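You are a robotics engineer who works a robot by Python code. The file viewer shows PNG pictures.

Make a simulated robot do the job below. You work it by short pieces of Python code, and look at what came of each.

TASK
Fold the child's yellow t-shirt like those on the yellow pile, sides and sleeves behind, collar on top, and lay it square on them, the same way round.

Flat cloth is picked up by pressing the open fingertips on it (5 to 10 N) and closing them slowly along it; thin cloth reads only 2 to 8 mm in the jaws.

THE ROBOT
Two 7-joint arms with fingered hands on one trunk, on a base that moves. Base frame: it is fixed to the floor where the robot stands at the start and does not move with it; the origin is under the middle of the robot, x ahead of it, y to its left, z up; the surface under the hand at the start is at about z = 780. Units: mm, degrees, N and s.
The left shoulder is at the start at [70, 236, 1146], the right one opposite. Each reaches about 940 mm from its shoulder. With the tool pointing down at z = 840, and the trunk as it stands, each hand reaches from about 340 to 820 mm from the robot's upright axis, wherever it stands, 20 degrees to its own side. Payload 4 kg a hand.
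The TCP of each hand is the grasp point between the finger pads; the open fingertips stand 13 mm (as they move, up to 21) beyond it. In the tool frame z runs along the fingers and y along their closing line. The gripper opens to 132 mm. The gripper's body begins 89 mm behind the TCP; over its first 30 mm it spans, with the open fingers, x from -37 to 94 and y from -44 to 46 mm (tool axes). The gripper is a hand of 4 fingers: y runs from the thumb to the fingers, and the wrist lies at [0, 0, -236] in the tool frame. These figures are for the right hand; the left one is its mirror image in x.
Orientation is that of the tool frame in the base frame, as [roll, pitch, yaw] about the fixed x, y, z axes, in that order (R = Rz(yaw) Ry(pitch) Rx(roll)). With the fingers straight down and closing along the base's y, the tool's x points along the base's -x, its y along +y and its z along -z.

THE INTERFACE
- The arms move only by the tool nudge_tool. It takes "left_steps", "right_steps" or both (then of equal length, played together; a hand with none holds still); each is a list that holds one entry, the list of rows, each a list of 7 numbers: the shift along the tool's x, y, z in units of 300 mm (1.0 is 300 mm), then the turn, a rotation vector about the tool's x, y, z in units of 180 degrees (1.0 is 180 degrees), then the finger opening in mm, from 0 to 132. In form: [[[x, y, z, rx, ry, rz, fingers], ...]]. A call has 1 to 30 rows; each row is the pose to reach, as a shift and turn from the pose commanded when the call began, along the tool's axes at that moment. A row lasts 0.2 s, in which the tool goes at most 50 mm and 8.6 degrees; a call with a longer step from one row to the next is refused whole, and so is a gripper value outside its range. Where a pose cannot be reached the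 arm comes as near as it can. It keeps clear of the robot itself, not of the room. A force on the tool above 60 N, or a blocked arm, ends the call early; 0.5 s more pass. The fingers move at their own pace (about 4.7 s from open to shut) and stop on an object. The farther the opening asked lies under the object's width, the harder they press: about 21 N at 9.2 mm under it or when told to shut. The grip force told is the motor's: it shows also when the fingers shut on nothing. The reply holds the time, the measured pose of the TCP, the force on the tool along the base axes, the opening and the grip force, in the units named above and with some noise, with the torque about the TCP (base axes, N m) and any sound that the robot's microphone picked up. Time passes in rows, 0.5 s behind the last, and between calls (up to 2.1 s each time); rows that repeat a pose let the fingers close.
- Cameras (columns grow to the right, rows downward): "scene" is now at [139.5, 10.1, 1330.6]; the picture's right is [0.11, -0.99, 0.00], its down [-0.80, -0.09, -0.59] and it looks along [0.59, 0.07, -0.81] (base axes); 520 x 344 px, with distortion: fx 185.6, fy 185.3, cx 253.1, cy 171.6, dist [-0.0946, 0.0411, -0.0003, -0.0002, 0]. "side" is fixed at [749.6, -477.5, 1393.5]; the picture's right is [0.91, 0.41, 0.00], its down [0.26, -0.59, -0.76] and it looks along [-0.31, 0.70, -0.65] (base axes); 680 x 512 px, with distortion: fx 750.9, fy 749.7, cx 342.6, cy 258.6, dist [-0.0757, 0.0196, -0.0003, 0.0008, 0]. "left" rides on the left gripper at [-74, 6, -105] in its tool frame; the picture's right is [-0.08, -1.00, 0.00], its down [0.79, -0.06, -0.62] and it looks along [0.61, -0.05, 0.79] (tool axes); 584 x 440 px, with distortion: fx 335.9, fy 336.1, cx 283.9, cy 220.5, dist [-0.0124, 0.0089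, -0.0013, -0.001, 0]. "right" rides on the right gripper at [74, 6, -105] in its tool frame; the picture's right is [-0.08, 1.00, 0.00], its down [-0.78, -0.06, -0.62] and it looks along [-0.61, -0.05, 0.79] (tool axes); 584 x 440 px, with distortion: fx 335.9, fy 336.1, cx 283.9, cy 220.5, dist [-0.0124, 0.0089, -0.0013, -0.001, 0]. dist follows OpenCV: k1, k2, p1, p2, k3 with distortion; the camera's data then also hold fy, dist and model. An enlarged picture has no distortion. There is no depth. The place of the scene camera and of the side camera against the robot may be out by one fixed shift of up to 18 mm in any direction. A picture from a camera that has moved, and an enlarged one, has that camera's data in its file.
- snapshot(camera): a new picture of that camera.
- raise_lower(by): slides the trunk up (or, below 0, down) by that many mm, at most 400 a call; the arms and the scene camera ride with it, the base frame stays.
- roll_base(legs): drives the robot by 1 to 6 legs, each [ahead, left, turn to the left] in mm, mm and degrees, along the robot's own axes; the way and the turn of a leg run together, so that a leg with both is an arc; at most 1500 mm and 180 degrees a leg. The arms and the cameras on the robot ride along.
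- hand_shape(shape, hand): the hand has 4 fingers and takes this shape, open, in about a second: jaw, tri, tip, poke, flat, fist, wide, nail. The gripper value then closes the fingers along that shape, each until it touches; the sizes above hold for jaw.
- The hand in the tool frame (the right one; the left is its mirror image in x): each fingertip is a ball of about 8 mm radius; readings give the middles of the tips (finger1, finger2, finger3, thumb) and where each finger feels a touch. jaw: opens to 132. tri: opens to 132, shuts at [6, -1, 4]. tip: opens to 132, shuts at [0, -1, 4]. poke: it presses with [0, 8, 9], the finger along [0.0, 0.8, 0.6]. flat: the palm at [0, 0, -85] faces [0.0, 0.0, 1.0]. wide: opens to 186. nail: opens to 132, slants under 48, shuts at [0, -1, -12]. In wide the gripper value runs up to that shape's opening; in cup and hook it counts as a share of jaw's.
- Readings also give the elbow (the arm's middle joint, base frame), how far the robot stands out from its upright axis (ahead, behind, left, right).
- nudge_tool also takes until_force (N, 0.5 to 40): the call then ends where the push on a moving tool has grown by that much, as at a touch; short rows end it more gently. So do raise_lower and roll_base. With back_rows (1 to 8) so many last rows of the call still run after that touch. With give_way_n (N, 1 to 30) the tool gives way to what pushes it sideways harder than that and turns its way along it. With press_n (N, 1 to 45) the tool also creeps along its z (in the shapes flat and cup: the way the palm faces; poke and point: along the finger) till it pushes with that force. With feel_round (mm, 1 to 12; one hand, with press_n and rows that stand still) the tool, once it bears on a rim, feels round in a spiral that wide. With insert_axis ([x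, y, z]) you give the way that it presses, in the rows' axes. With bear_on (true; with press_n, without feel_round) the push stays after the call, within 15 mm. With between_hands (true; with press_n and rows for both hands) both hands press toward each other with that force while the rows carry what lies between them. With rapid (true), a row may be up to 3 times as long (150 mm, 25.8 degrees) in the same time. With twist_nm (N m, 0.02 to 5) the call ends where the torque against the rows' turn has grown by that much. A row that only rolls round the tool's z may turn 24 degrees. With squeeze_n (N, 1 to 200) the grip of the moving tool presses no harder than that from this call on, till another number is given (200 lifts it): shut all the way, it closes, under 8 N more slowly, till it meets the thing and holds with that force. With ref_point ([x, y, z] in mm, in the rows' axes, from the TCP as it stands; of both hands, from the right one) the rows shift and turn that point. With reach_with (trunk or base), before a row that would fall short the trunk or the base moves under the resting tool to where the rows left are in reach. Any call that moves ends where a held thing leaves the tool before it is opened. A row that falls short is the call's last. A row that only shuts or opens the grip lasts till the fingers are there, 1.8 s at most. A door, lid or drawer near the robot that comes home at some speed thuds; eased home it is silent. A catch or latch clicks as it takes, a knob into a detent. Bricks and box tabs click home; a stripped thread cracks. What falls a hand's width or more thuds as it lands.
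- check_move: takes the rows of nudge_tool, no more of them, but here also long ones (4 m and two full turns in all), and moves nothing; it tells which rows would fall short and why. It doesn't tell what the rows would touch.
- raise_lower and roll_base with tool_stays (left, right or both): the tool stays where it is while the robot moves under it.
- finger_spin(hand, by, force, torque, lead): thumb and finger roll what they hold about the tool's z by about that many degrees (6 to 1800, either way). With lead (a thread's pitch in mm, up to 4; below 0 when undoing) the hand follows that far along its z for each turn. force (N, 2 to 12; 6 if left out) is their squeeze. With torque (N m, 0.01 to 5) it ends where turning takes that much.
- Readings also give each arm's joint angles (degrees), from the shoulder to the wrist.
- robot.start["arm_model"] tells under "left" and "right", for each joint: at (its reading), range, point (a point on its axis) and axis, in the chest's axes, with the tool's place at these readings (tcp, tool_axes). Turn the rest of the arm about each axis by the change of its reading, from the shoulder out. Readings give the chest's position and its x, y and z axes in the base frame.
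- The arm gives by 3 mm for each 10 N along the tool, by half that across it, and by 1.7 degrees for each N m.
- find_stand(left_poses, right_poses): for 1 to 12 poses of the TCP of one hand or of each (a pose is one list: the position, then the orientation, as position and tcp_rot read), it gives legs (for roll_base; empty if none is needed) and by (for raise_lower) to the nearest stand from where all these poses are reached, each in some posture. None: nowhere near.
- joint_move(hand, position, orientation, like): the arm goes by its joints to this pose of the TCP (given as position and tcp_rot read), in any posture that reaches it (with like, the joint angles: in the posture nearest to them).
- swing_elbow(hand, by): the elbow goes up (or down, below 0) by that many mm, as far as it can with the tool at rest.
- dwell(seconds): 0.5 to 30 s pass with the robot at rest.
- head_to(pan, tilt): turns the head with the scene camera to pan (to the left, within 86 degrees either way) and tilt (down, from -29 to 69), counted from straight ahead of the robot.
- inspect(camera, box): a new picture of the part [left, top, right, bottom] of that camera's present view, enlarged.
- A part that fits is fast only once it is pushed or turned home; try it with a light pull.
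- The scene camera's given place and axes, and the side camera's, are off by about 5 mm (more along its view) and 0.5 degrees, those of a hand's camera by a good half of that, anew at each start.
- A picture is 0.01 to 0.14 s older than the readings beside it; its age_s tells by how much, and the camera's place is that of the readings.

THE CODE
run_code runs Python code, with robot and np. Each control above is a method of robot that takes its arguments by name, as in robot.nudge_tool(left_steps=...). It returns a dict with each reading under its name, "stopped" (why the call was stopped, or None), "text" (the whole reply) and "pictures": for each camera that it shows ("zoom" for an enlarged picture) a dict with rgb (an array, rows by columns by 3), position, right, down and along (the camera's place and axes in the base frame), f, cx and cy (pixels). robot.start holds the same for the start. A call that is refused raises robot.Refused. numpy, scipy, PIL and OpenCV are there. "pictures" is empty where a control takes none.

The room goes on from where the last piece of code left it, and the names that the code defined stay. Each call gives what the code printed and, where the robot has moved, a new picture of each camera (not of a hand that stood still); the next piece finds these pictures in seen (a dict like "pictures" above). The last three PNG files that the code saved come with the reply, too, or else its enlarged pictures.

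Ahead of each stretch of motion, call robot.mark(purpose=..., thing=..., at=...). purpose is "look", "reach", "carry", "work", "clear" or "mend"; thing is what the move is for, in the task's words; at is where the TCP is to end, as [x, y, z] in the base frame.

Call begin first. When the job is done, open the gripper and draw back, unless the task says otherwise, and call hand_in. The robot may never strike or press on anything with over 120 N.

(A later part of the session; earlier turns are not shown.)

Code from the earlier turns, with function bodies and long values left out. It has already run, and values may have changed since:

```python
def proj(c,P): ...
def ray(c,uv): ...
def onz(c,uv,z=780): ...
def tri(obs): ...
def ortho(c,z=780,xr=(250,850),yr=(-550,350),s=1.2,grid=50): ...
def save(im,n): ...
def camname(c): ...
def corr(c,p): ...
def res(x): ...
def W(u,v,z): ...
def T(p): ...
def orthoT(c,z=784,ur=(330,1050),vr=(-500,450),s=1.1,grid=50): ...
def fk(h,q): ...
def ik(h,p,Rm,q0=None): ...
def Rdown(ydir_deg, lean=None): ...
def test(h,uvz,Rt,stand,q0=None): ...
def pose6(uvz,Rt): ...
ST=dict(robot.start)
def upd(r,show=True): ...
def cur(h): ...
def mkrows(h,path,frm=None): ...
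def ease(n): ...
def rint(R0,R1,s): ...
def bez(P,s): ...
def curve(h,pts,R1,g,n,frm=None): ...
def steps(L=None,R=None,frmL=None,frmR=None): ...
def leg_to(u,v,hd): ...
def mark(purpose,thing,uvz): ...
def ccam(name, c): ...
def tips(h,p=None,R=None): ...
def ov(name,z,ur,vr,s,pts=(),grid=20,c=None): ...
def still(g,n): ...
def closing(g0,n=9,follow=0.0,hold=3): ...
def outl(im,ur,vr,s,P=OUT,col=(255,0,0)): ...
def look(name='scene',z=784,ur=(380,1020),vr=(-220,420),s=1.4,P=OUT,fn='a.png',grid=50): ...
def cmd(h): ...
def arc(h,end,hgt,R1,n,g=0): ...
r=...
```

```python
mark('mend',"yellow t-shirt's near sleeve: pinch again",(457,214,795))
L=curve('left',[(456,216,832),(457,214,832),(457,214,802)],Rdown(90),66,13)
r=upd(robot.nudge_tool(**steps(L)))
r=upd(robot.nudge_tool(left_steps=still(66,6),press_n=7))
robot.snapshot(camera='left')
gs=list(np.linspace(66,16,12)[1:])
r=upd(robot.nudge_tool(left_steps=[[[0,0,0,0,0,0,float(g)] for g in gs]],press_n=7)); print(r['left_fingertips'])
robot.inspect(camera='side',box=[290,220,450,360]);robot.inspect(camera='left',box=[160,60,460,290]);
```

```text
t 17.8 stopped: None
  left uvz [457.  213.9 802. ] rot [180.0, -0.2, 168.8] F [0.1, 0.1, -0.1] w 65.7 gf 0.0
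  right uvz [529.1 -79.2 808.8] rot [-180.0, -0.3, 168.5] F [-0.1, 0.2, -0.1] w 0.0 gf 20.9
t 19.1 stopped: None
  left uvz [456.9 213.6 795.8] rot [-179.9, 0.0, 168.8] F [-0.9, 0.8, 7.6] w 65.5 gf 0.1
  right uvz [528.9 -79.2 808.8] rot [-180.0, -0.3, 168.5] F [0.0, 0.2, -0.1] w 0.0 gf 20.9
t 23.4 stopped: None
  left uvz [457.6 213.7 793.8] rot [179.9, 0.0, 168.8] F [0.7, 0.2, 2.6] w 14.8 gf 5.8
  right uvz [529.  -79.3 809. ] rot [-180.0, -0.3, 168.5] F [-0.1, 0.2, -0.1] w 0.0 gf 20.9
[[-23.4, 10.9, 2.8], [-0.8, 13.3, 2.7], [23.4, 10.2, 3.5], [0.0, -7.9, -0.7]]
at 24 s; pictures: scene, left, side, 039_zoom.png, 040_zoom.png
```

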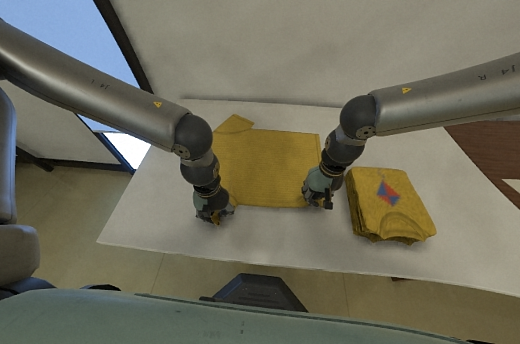

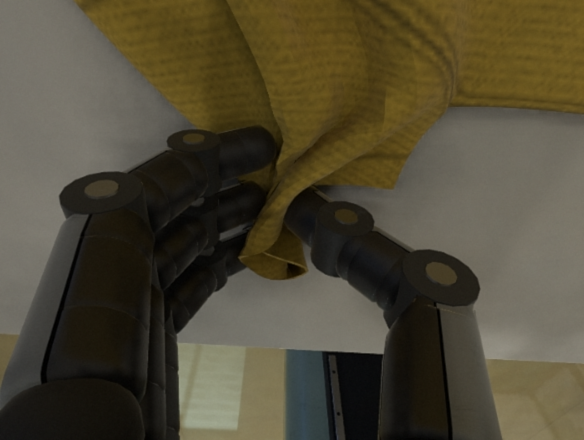

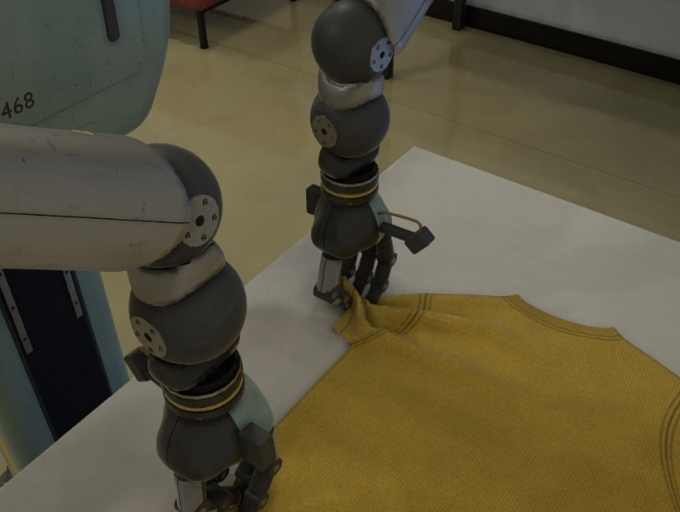

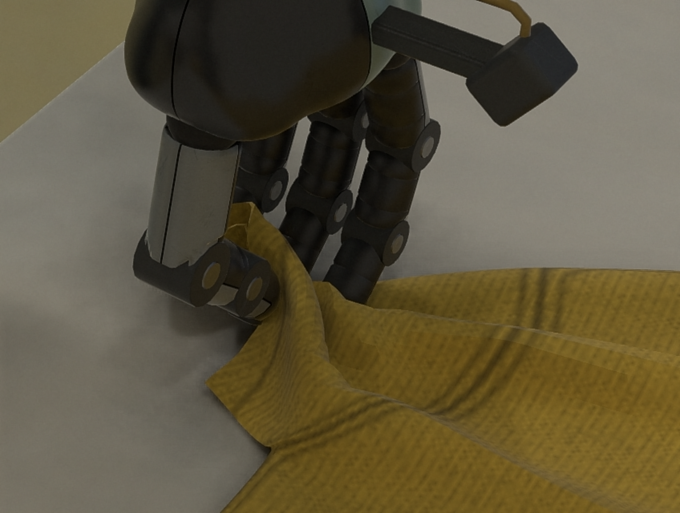

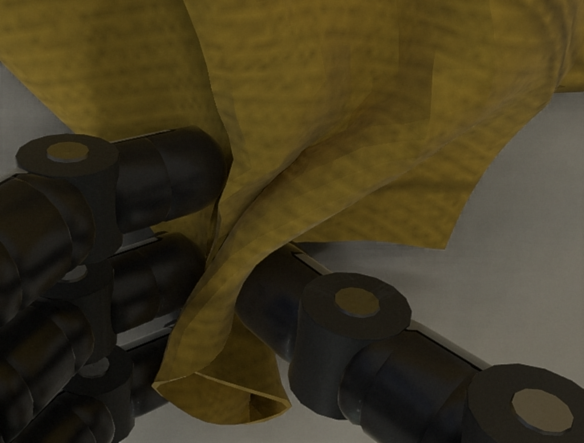

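```python
r=upd(robot.nudge_tool(left_steps=still(0,3),squeeze_n=12)); print(r['left_fingertips'])
seen={**seen,**r['pictures']}
look(); look('side',fn='b.png');
```

```text
t 25.5 stopped: None
  left uvz [457.5 213.6 794.9] rot [179.9, 0.0, 168.8] F [0.3, 0.2, 5.3] w 7.1 gf 12.0
  right uvz [529.  -79.3 808.9] rot [-180.0, -0.3, 168.5] F [-0.1, 0.3, -0.1] w 0.0 gf 20.9
[[-23.5, 9.0, 3.2], [0.2, 11.5, 4.8], [22.9, 6.9, 4.1], [-0.3, -7.7, 2.0]]
at 26 s; pictures: scene, left, side, a.png, b.png
```

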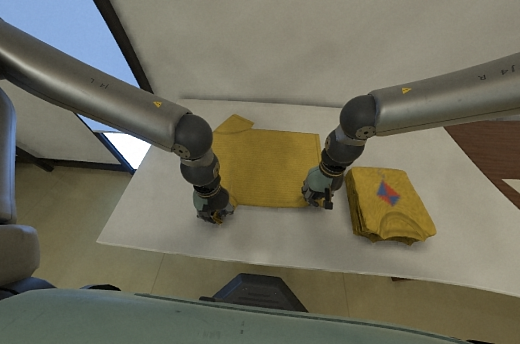

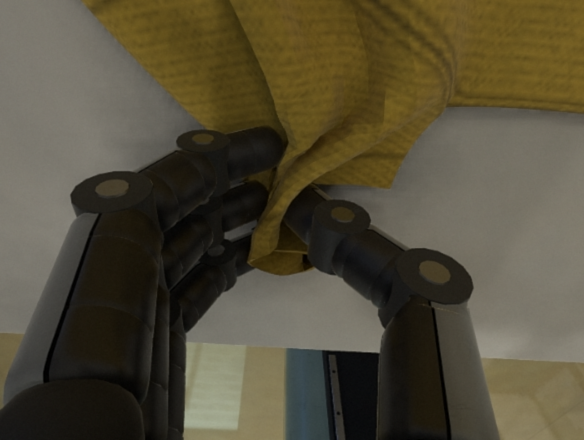

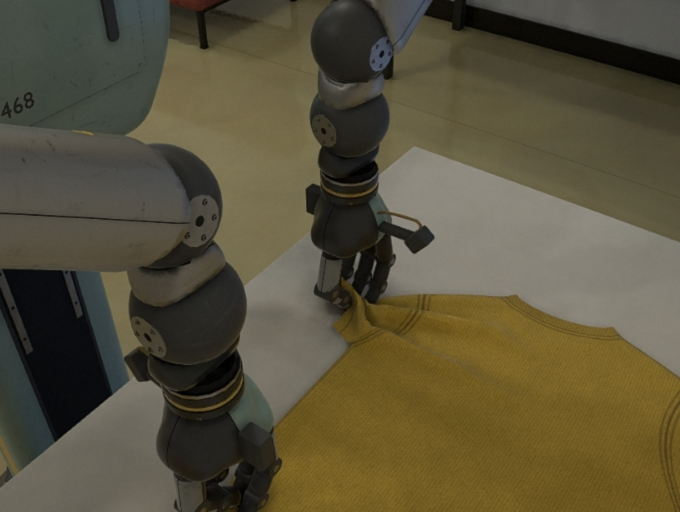

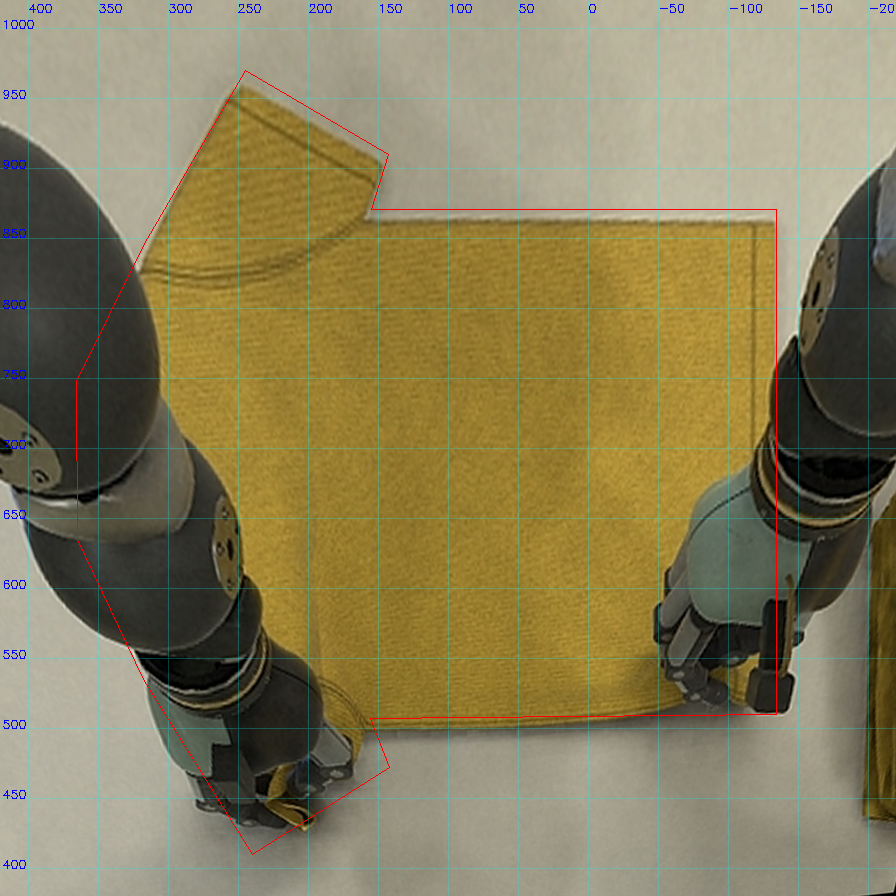

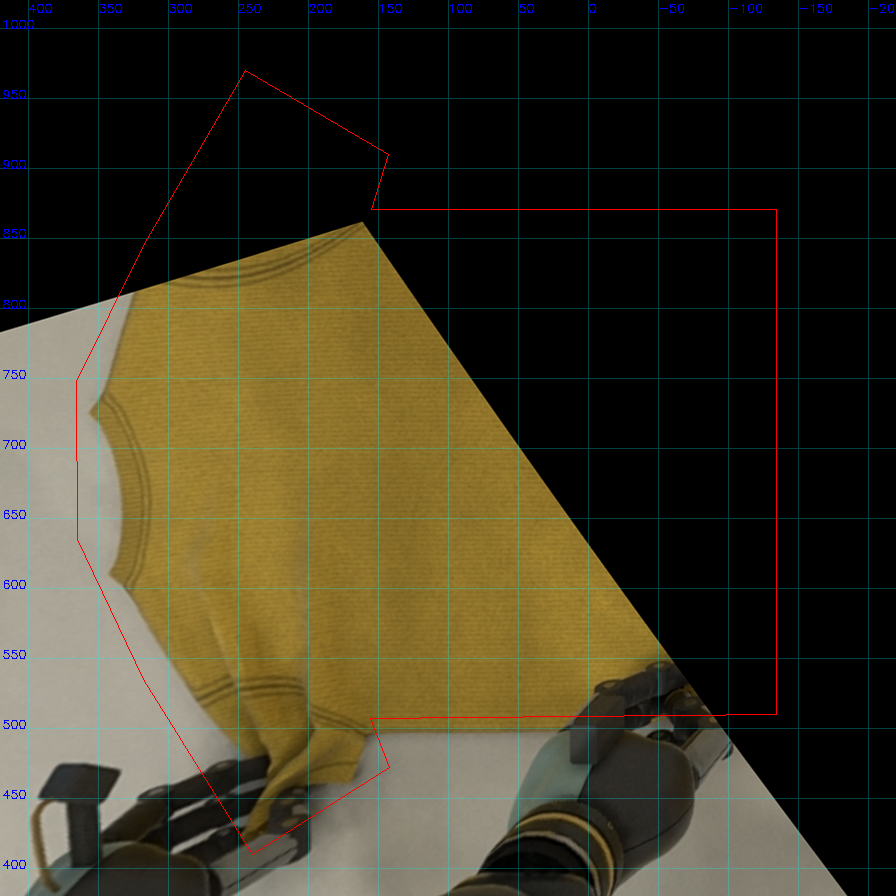

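```python
L=arc('left',(698,224,818),95,Rdown(90,[0,14,0]),22); R=arc('right',(641,-82,812),36,Rdown(90,[0,22,0]),22)
k=steps(L,R,cmd('left'),cmd('right')); c=robot.check_move(**k); print(c['text'])
if 'every row is in reach' in c['text']:
    mark('work',"yellow t-shirt's near side and sleeve: fold",(698,224,818))
    r=upd(robot.nudge_tool(**k))
```

```text
every row is in reach
left fingertips at the last pose, as now bent (base frame): [[751.0, 87.0, 809.0], [729.0, 95.0, 813.0], [706.0, 94.0, 819.0], [726.0, 75.0, 816.0]]
right fingertips at the last pose, as now bent (base frame): [[591.0, -206.0, 820.0], [612.0, -192.0, 804.0], [632.0, -216.0, 803.0], [614.0, -202.0, 814.0]]
t 31.0 stopped: None
  left uvz [697.4 223.8 817.4] rot [180.0, -13.7, 168.4] F [-0.3, -0.3, 0.0] w 7.0 gf 11.7
  right uvz [641.4 -81.3 811.8] rot [180.0, -21.8, 169.0] F [0.2, 0.8, -0.1] w 0.0 gf 20.8
at 31 s; pictures: scene, right, left, side
```

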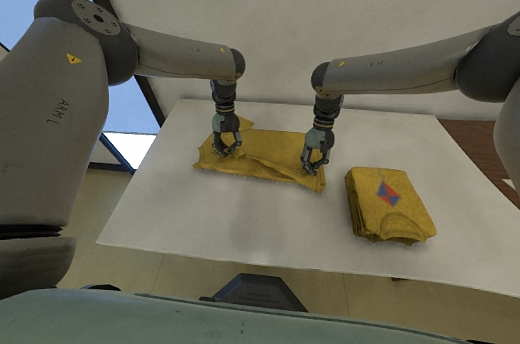

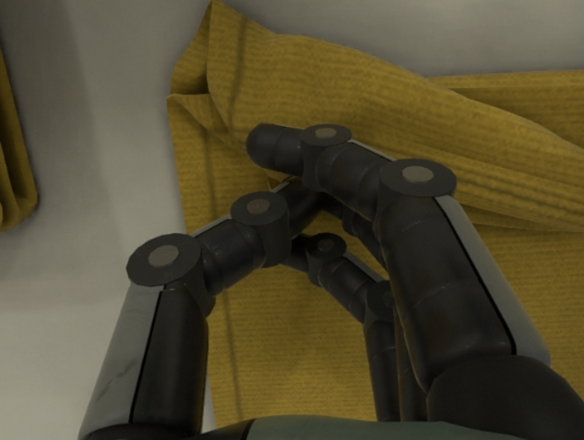

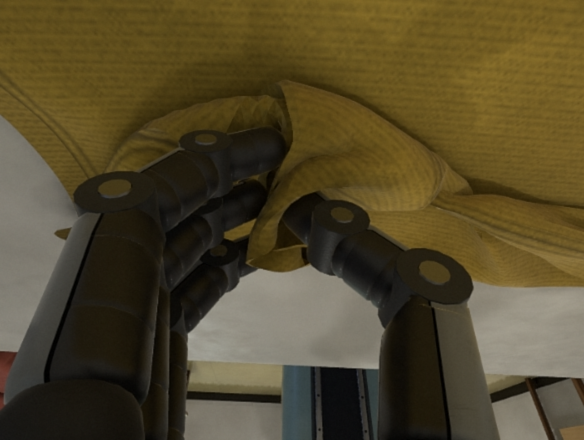

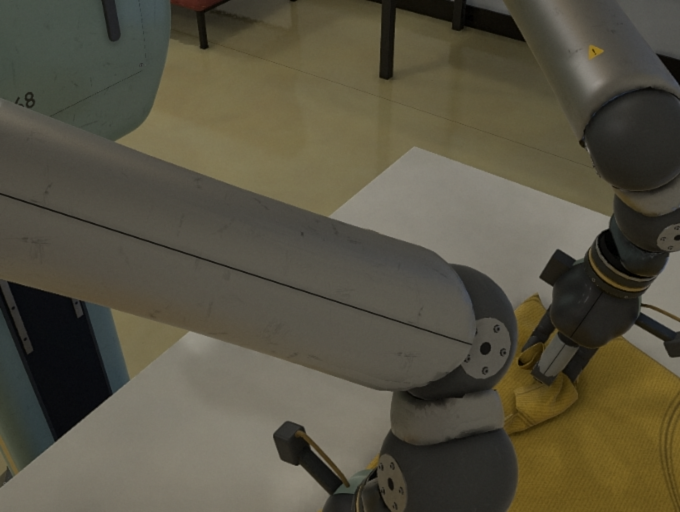

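```python
zc=look(ur=(480,1000),s=1.6,z=788)
save(zc['rgb'],'c.png')
z=robot.inspect(camera='scene',box=[185,125,265,185])['pictures']['zoom']; z_=robot.inspect(camera='scene',box=[255,140,335,200])['pictures']['zoom']
save(np.hstack([z['rgb'],z_['rgb']]),'b.png')
```

```text
at 34 s; pictures: a.png, c.png, b.png
```

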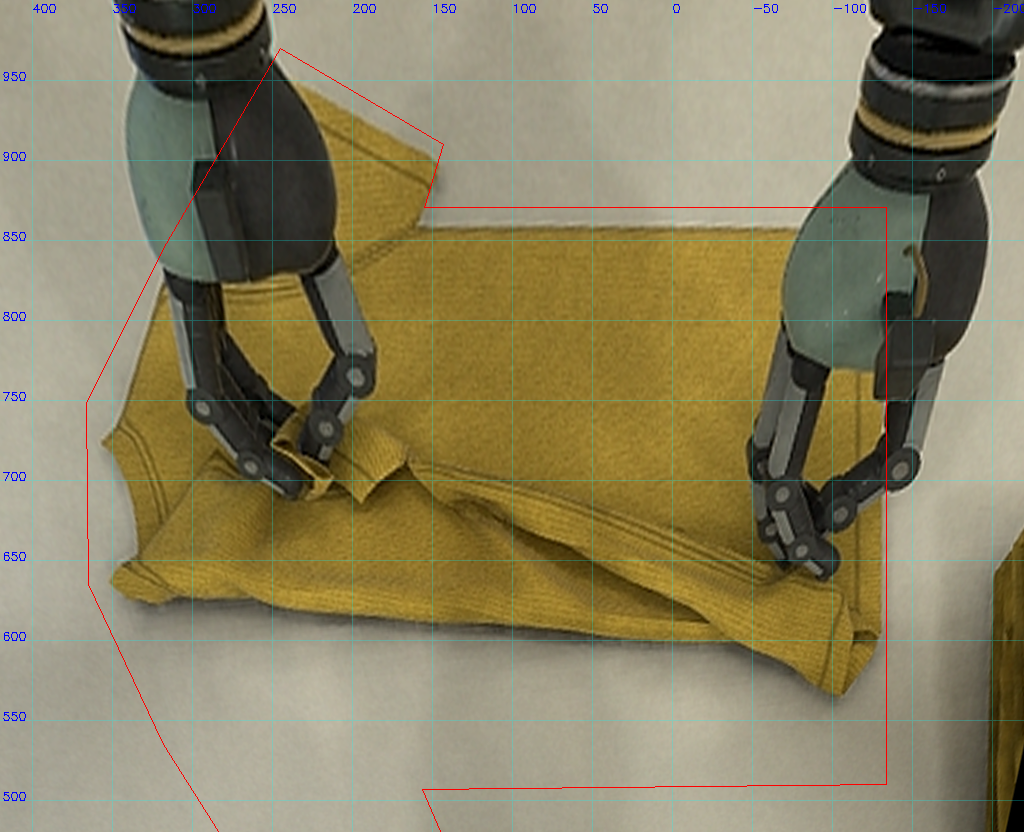

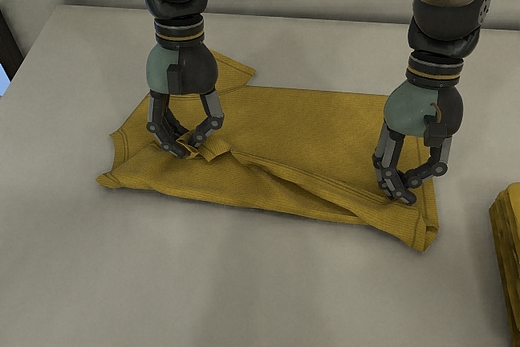

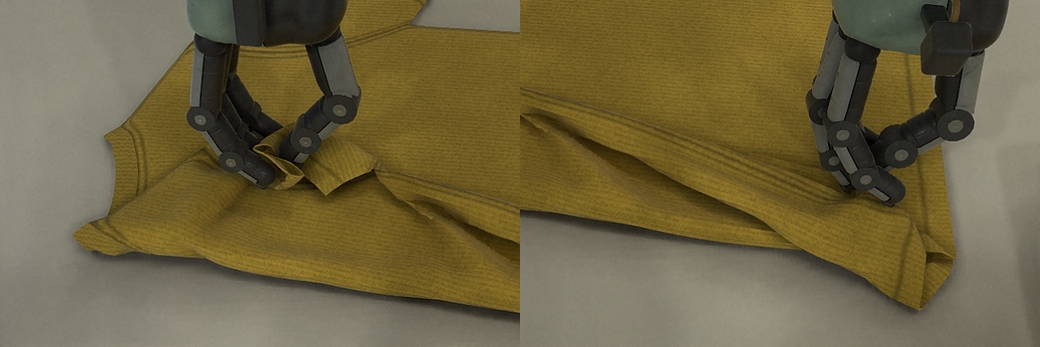

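```python
robot.inspect(camera='right',box=[150,0,450,280]);robot.inspect(camera='left',box=[90,50,480,300]);robot.inspect(camera='side',box=[470,280,630,450]);
print(ST['right_fingertips'],ST['left_fingertips'])
```

```text
[[22.7, -4.7, 0.6], [-0.5, 12.8, 8.3], [-23.1, -6.2, 0.5], [-0.1, 4.7, -2.1]] [[-22.2, 8.0, 2.6], [0.5, 13.0, 5.2], [22.8, 6.2, 2.6], [-0.4, -8.3, 1.1]]
at 36 s; pictures: 051_zoom.png, 052_zoom.png, 053_zoom.png
```

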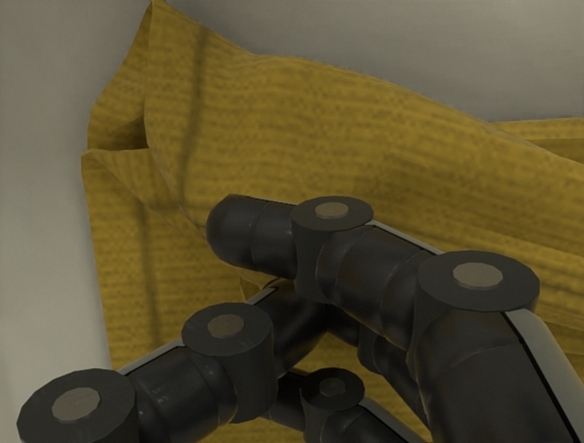

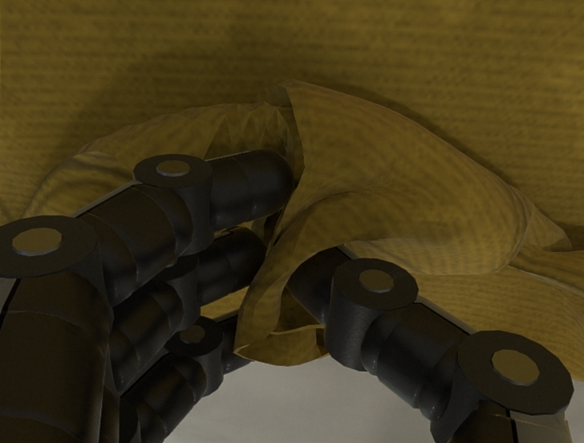

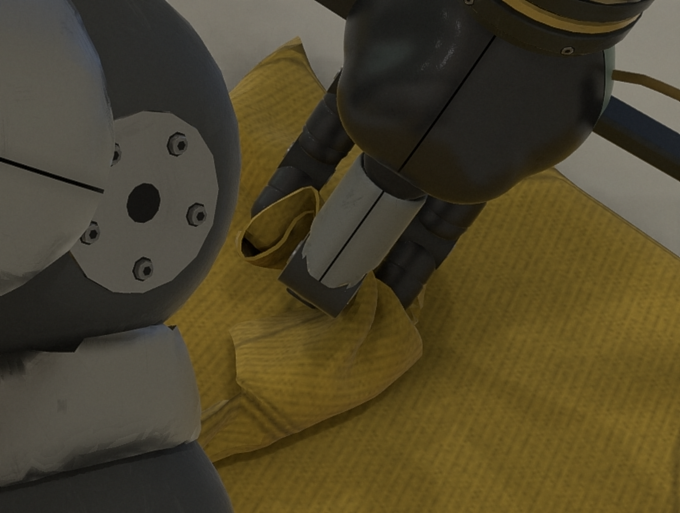

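```python
def path2(h,ctrl1,R1,n1,ctrl2,R2,n2,g=0):
    a=curve(h,ctrl1,R1,g,n1); b=curve(h,ctrl2,R2,g,n2,frm=(a[-1][0],a[-1][1])); return a+b
L=path2('left',[(680,226,880),(590,228,900),(525,228,868)],Rdown(90,[0,5,0]),14,[(570,230,888),(612,232,868),(620,232,824)],Rdown(90,[0,28,0]),14)
R=path2('right',[(632,-82,840),(600,-82,858),(570,-82,846)],Rdown(90,[0,10,0]),14,[(600,-83,858),(636,-84,845),(645,-84,814)],Rdown(90,[0,22,0]),14)
k=steps(L,R); c=robot.check_move(**k); print(c['text'])
if 'every row is in reach' in c['text']:
    mark('mend',"yellow t-shirt's near side: set the fold's depth",(620,232,824))
    r=upd(robot.nudge_tool(**k)); seen={**seen,**r['pictures']}
    zc=look(ur=(480,1000),s=1.6,z=788); save(zc['rgb'],'c.png')
```

```text
every row is in reach
left fingertips at the last pose, as now bent (base frame): [[673.0, 110.0, 811.0], [654.0, 119.0, 820.0], [633.0, 116.0, 833.0], [651.0, 98.0, 823.0]]
right fingertips at the last pose, as now bent (base frame): [[594.0, -210.0, 823.0], [615.0, -197.0, 807.0], [635.0, -219.0, 805.0], [617.0, -205.0, 816.0]]
t 41.6 stopped: None
  left uvz [619.9 232.1 824.6] rot [-179.9, -28.1, 169.1] F [-0.1, -0.6, 0.1] w 7.0 gf 12.1
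  right uvz [645.3 -84.5 814.3] rot [179.9, -22.1, 168.5] F [0.4, 0.8, 0.0] w 0.0 gf 21.4
at 42 s; pictures: scene, right, left, side, a.png, c.png
```

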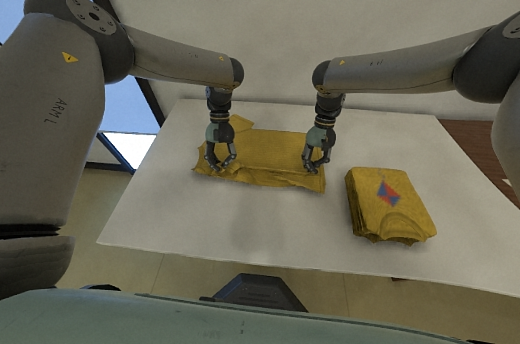

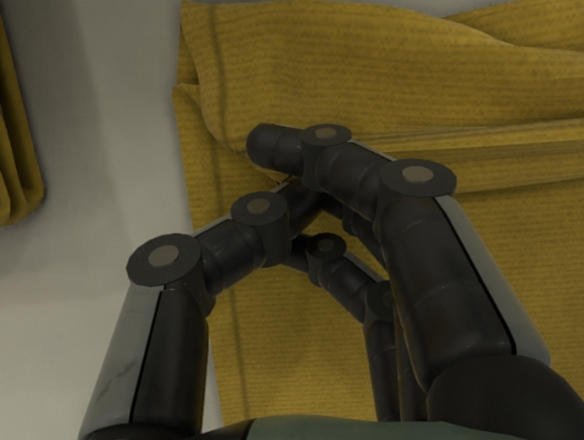

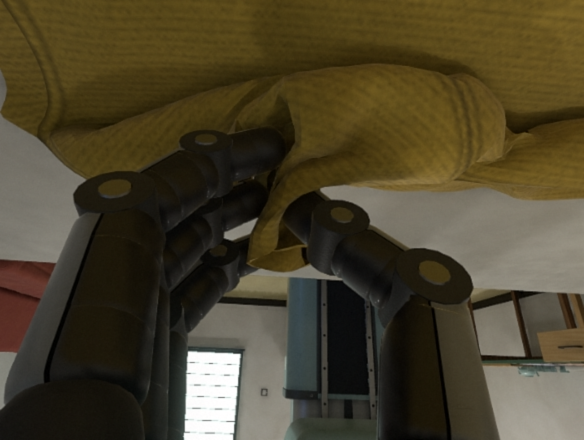

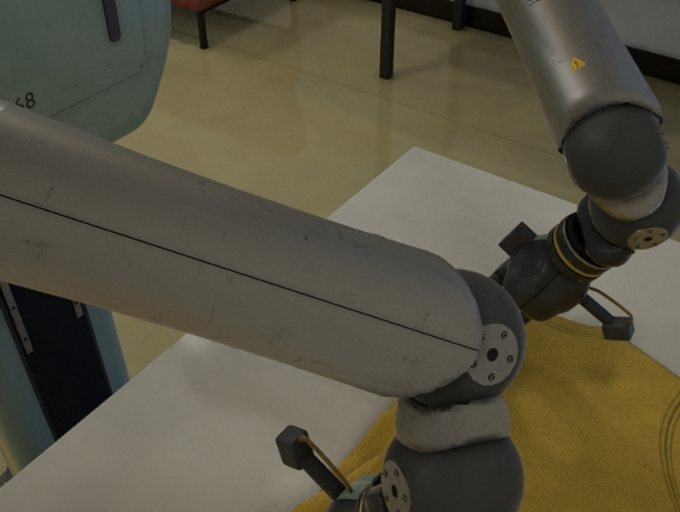

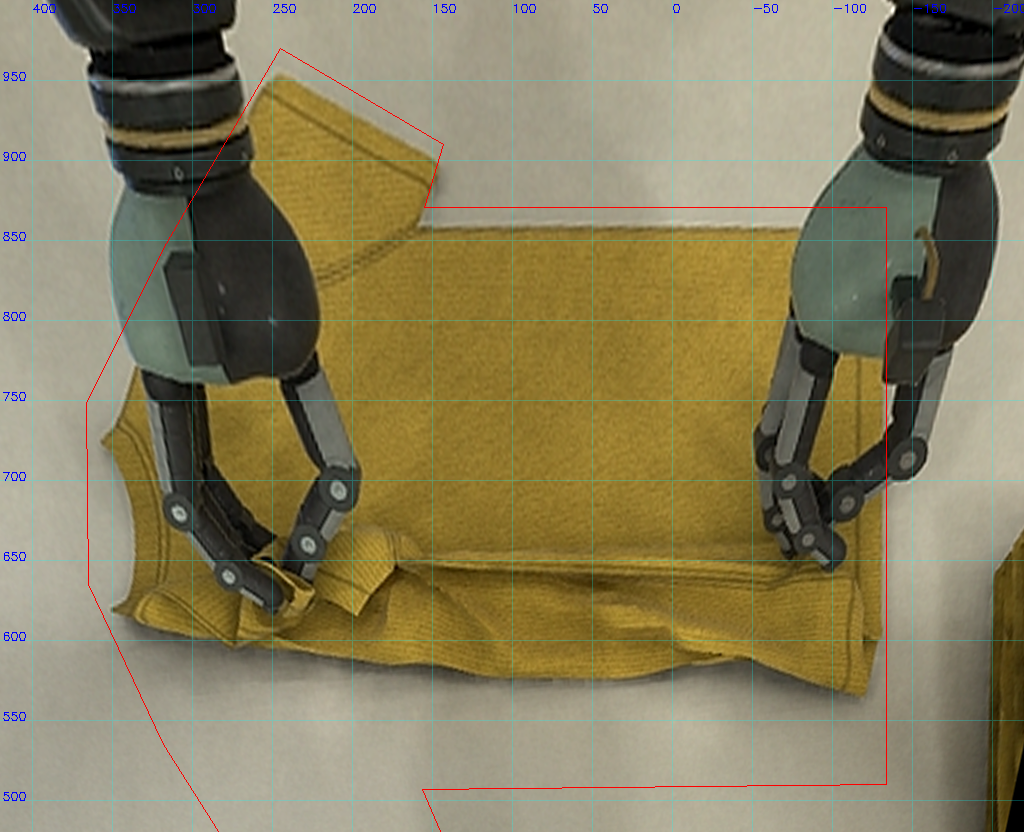

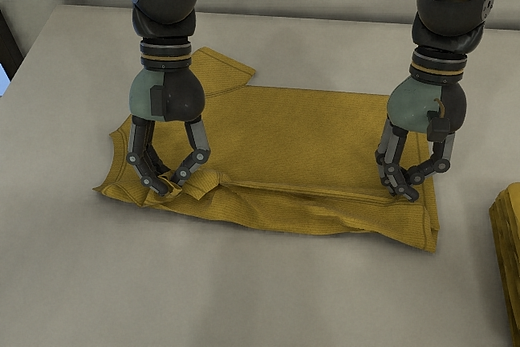

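```python
mark('clear',"yellow t-shirt's near side: let go",(680,232,920))
def rel(h,g,n,dp):
    p,R=cur(h); return [(p+np.array(dp)*s,R,g) for s in ease(n)]
a=rel('left',55,10,(22,0,2)); L=a+curve('left',[(660,232,870),(680,232,920)],Rdown(90),55,9,frm=a[-1][:2])
a=rel('right',55,10,(12,0,0)); R=a+curve('right',[(670,-84,860),(690,-84,920)],Rdown(90),55,9,frm=a[-1][:2])
r=upd(robot.nudge_tool(**steps(L,R))); seen={**seen,**r['pictures']}
zc=look(ur=(480,1000),s=1.6,z=788); save(zc['rgb'],'c.png')
```

```text
t 46.8 stopped: None
  left uvz [679.5 231.4 919.8] rot [179.9, -0.1, 168.6] F [-0.2, -0.1, -0.2] w 54.3 gf 0.0
  right uvz [689.8 -83.7 920. ] rot [179.9, 0.1, 168.6] F [-0.1, 0.5, -0.4] w 54.7 gf 0.0
at 47 s; pictures: scene, right, left, side, a.png, c.png
```

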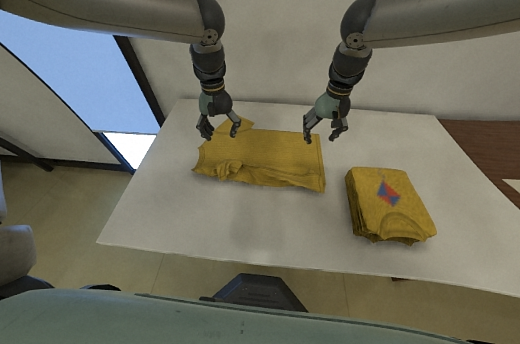

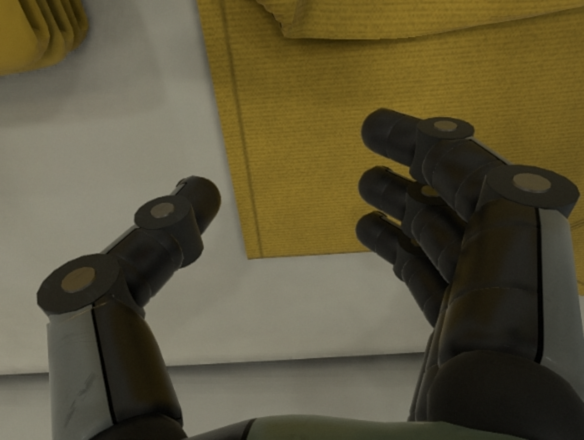

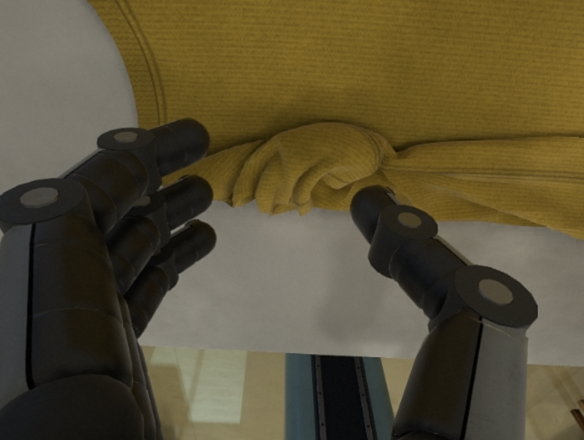

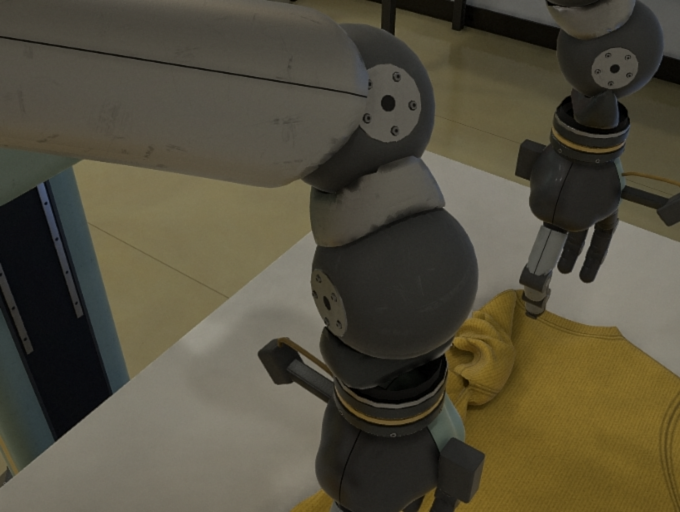

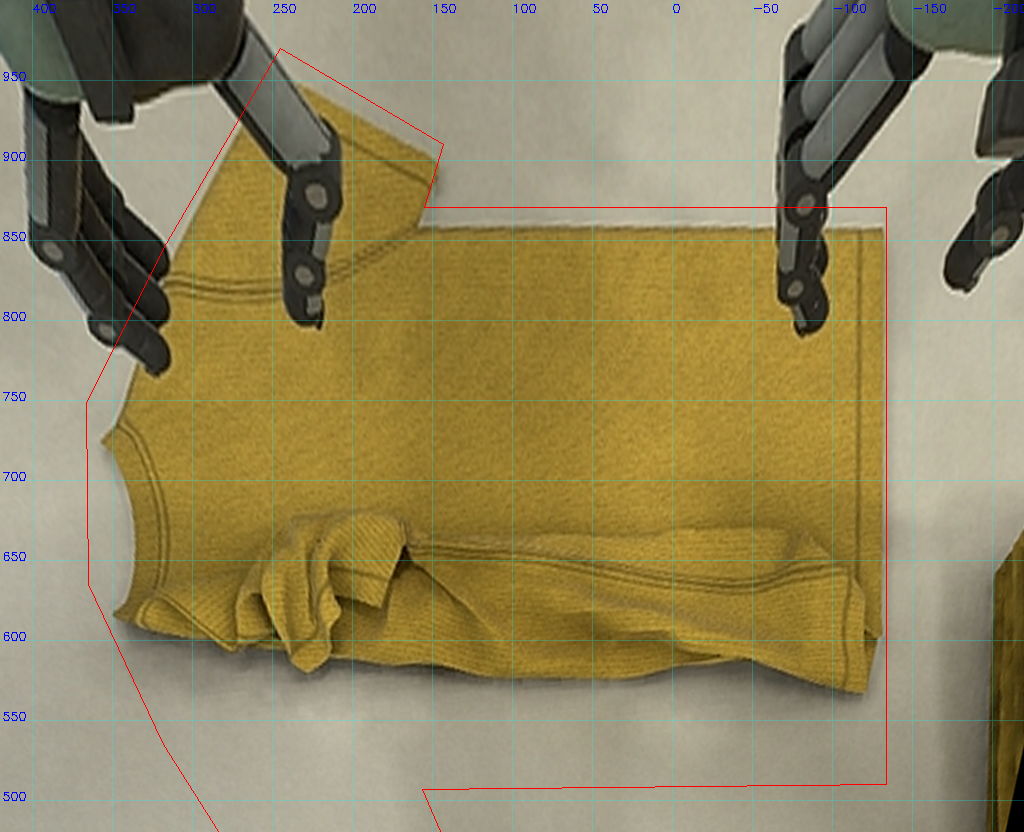

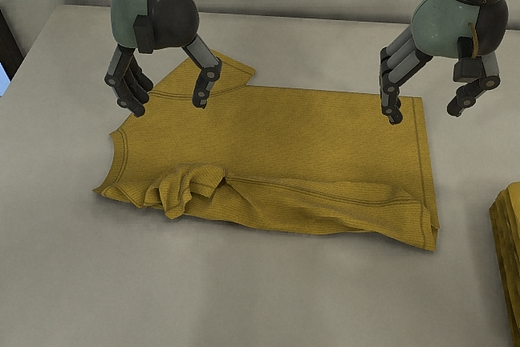

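```python
zA=robot.inspect(camera='left',box=[200,100,420,240])['pictures']['zoom']
zB=robot.inspect(camera='side',box=[430,275,560,415])['pictures']['zoom']
zC=robot.inspect(camera='scene',box=[185,145,255,195])['pictures']['zoom']
```

```text
at 47 s; pictures: 061_zoom.png, 062_zoom.png, 063_zoom.png
```

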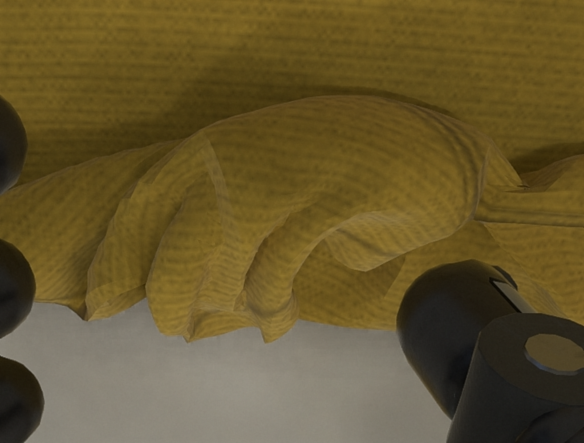

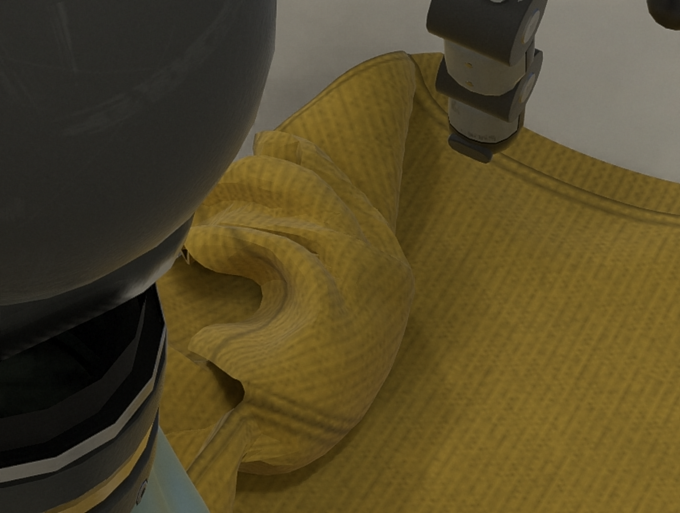

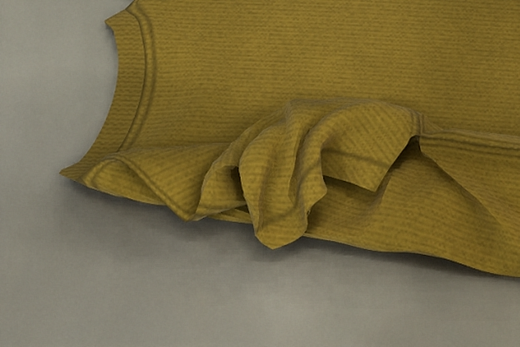

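```python
cA,cB,cC=ccam('left',zA),ccam('side',zB),ccam('scene',zC)
def tr(*o):
    P,e=tri(list(o)); return T(P),e
print('cuff low',tr((cA,(364,270)),(cB,(189,350)),(cC,(375,191))))
print('armpit',tr((cA,(477,218)),(cB,(243,401)),(cC,(417,135))))
print('shoulder',tr((cA,(88,320)),(cB,(256,133)),(cC,(188,221))))
print('tip?',tr((cA,(188,342)),(cC,(273,249))),tr((cA,(266,343)),(cC,(305,232))))
print('apex',tr((cA,(205,135)),(cB,(414,285)),(cC,(290,100))))
print('collar',T(onz(cC,(60,173),786)),T(onz(cC,(106,19),785)))
cR=ccam('right',seen['right']); zD=robot.inspect(camera='scene',box=[270,155,340,205])['pictures']['zoom']; cD=ccam('scene',zD)
print(T(onz(cR,(284,37),792)),T(onz(cR,(258,2),795)))
robot.inspect(camera='right',box=[200,0,400,100]);
```

```text
cuff low (array([612.8, 181.2, 797.5]), [array([ 7. , -3.4]), array([ 0.5, -3.7]), array([-2.5,  1.8])])
armpit (array([640. , 160.1, 813.1]), [array([-2.6, -0.2]), array([ 1.1, -1.9]), array([2.2, 0.5])])
shoulder (array([586.2, 268.7, 798.5]), [array([-8.2,  1.1]), array([-3.6,  1.6]), array([ 3.8, -1.2])])
tip? (array([576.9, 230.4, 791.9]), [array([12.4, -2.3]), array([-8.4,  0.1])]) (array([583.6, 209.9, 800.4]), [array([-0.5,  0.2]), array([0.3, 0. ])])
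apex (array([657.8, 232.1, 809.4]), [array([ 6.8, -4.8]), array([ 1.5, -5.6]), array([-1.1,  2.2])])
collar [616.2 350.  786. ] [727.7 357.8 785. ]
[657.7 -81.6 792. ] [637.6 -95.5 795. ]
at 47 s; pictures: 064_zoom.png, 065_zoom.png
```

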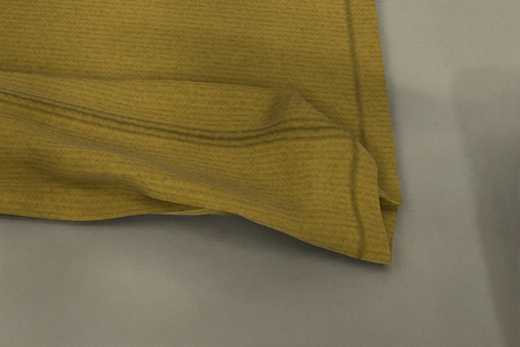

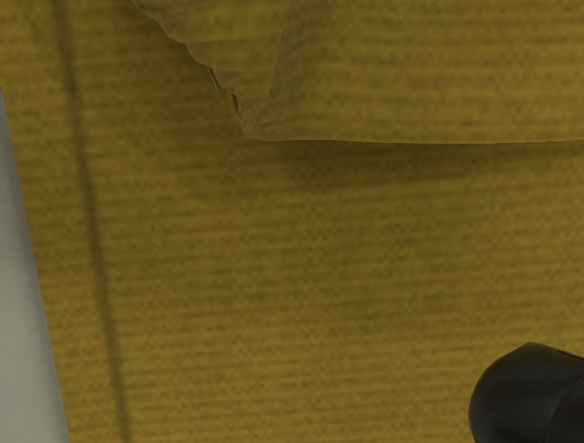

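```python
print('flap corner',tr((cR,(284,37)),(cD,(293,91))),'hem/seam',tr((cR,(262,8)),(cD,(345,133))))
L=curve('left',[(620,226,900),(598,224,880),(598,224,832)],Rdown(90),42,18)
R=curve('right',[(660,-84,900),(640,-82,880),(640,-82,832)],Rdown(180),50,18)
k=steps(L,R); c=robot.check_move(**k); print(c['text'])
if 'every row is in reach' in c['text']:
    mark('mend',"yellow t-shirt's near sleeve and flap: take again",(598,224,804))
    r=upd(robot.nudge_tool(**k)); seen={**seen,**r['pictures']}
    a=ov('left',798,(520,700),(130,330),2.5,tips('left')); b=ov('right',795,(550,730),(-170,30),2.5,tips('right'))
    save(np.hstack([a,b]),'a.png')
```

```text
flap corner (array([656.8, -79.9, 801.8]), [array([2.9, 1.3]), array([3.4, 1.7])]) hem/seam (array([638.1, -98.4, 798.7]), [array([-9.1, -3.8]), array([-10.6,  -4.4])])
every row is in reach
left fingertips at the last pose, as now bent (base frame): [[660.0, 132.0, 827.0], [638.0, 137.0, 827.0], [615.0, 141.0, 827.0], [624.0, 66.0, 828.0]]
right fingertips at the last pose, as now bent (base frame): [[572.0, -222.0, 827.0], [576.0, -199.0, 827.0], [580.0, -176.0, 827.0], [647.0, -213.0, 828.0]]
t 50.6 stopped: None
  left uvz [597.9 224.4 831.6] rot [180.0, -0.3, 168.7] F [0.1, 0.1, 0.0] w 42.1 gf 0.1
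  right uvz [640.3 -82.2 832.1] rot [179.8, -0.2, -101.3] F [0.1, 0.3, -0.1] w 49.8 gf 0.1
at 51 s; pictures: scene, right, left, side, a.png
```

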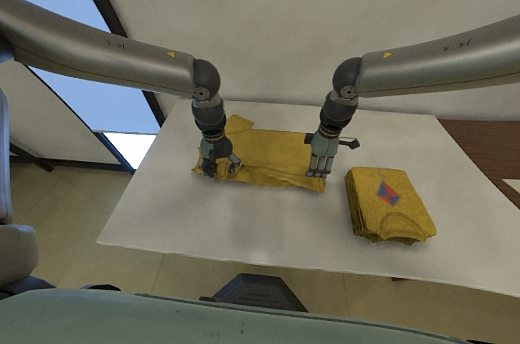

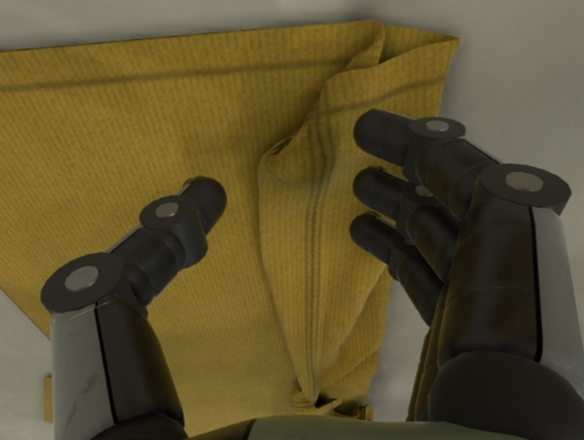

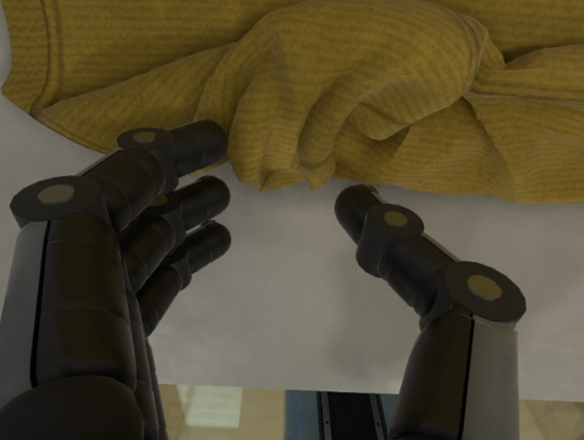

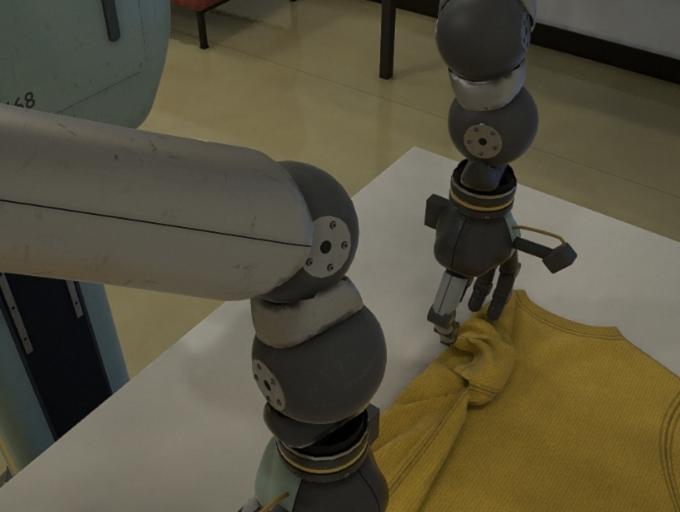

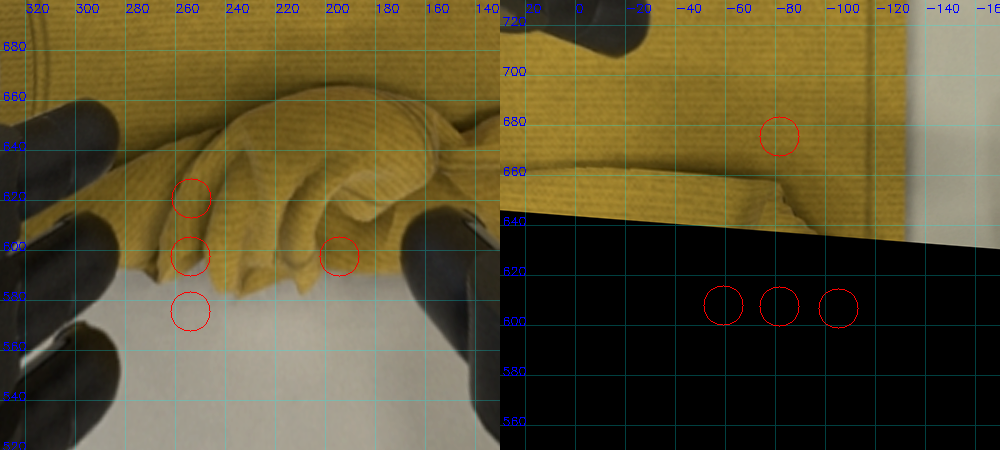

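```python
def snap(n): return robot.snapshot(camera=n)['pictures'][n]
a=ov('left',798,(520,700),(130,330),2.5,tips('left'),c=snap('left')); b=ov('right',795,(550,730),(-170,30),2.5,tips('right'),c=snap('right'))
save(np.hstack([a,b]),'a.png')
```

```text
at 51 s; pictures: a.png
```

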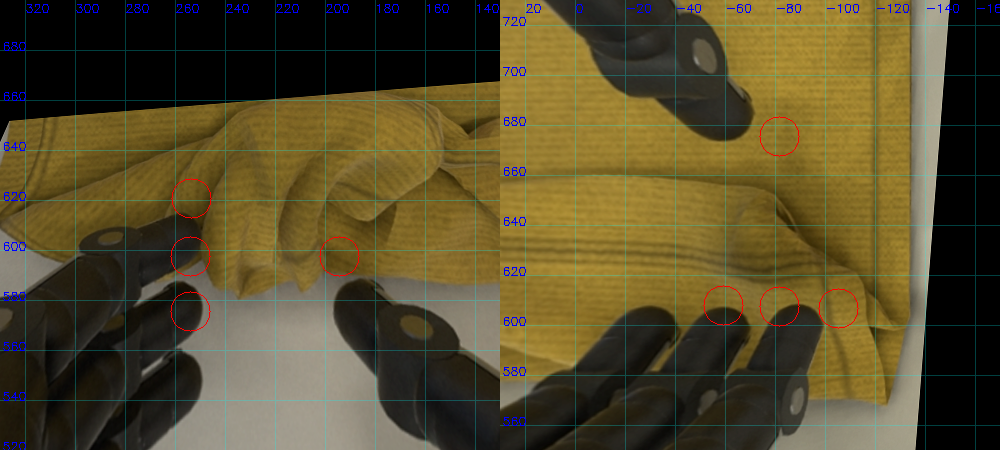

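```python
L=curve('left',[(592,220,820),(592,220,805)],Rdown(90),42,6); R=curve('right',[(623,-72,825),(623,-72,803)],Rdown(180),44,6)
r=upd(robot.nudge_tool(**steps(L,R)))
r=upd(robot.nudge_tool(right_steps=still(44,5),press_n=4))
r=upd(robot.nudge_tool(left_steps=closing(42,follow=0.8),right_steps=closing(44),squeeze_n=12))
print(r['left_fingertips'],r['right_fingertips'])
```

```text
t 52.1 stopped: None
  left uvz [592.2 220.3 805.5] rot [-180.0, 0.2, 168.8] F [0.0, 0.1, 0.3] w 42.1 gf 0.1
  right uvz [623.  -71.8 803. ] rot [179.9, -0.2, -101.3] F [0.3, 0.2, 0.2] w 44.7 gf 0.1
t 53.5 stopped: None
  left uvz [592.2 220.3 805.6] rot [-180.0, 0.2, 168.8] F [-0.1, 0.2, 0.5] w 42.1 gf 0.1
  right uvz [622.2 -71.9 796.3] rot [179.9, -0.2, -101.3] F [0.2, 0.5, 0.4] w 44.7 gf 0.1
t 56.4 stopped: None
  left uvz [592.  234.8 805.1] rot [-180.0, 0.2, 168.8] F [0.1, 0.1, 0.1] w 5.0 gf 12.2
  right uvz [622.2 -71.9 796.4] rot [179.9, -0.2, -101.3] F [-0.1, 0.4, 0.2] w 7.1 gf 11.5
[[-23.1, 5.8, 3.4], [-0.5, 12.2, 6.5], [22.6, 3.4, 2.6], [0.0, -7.1, 1.2]] [[23.0, 6.3, 3.2], [0.1, 11.1, 5.2], [-23.0, 6.0, 3.4], [0.4, -5.4, 0.6]]
at 56 s; pictures: scene, right, left, side
```

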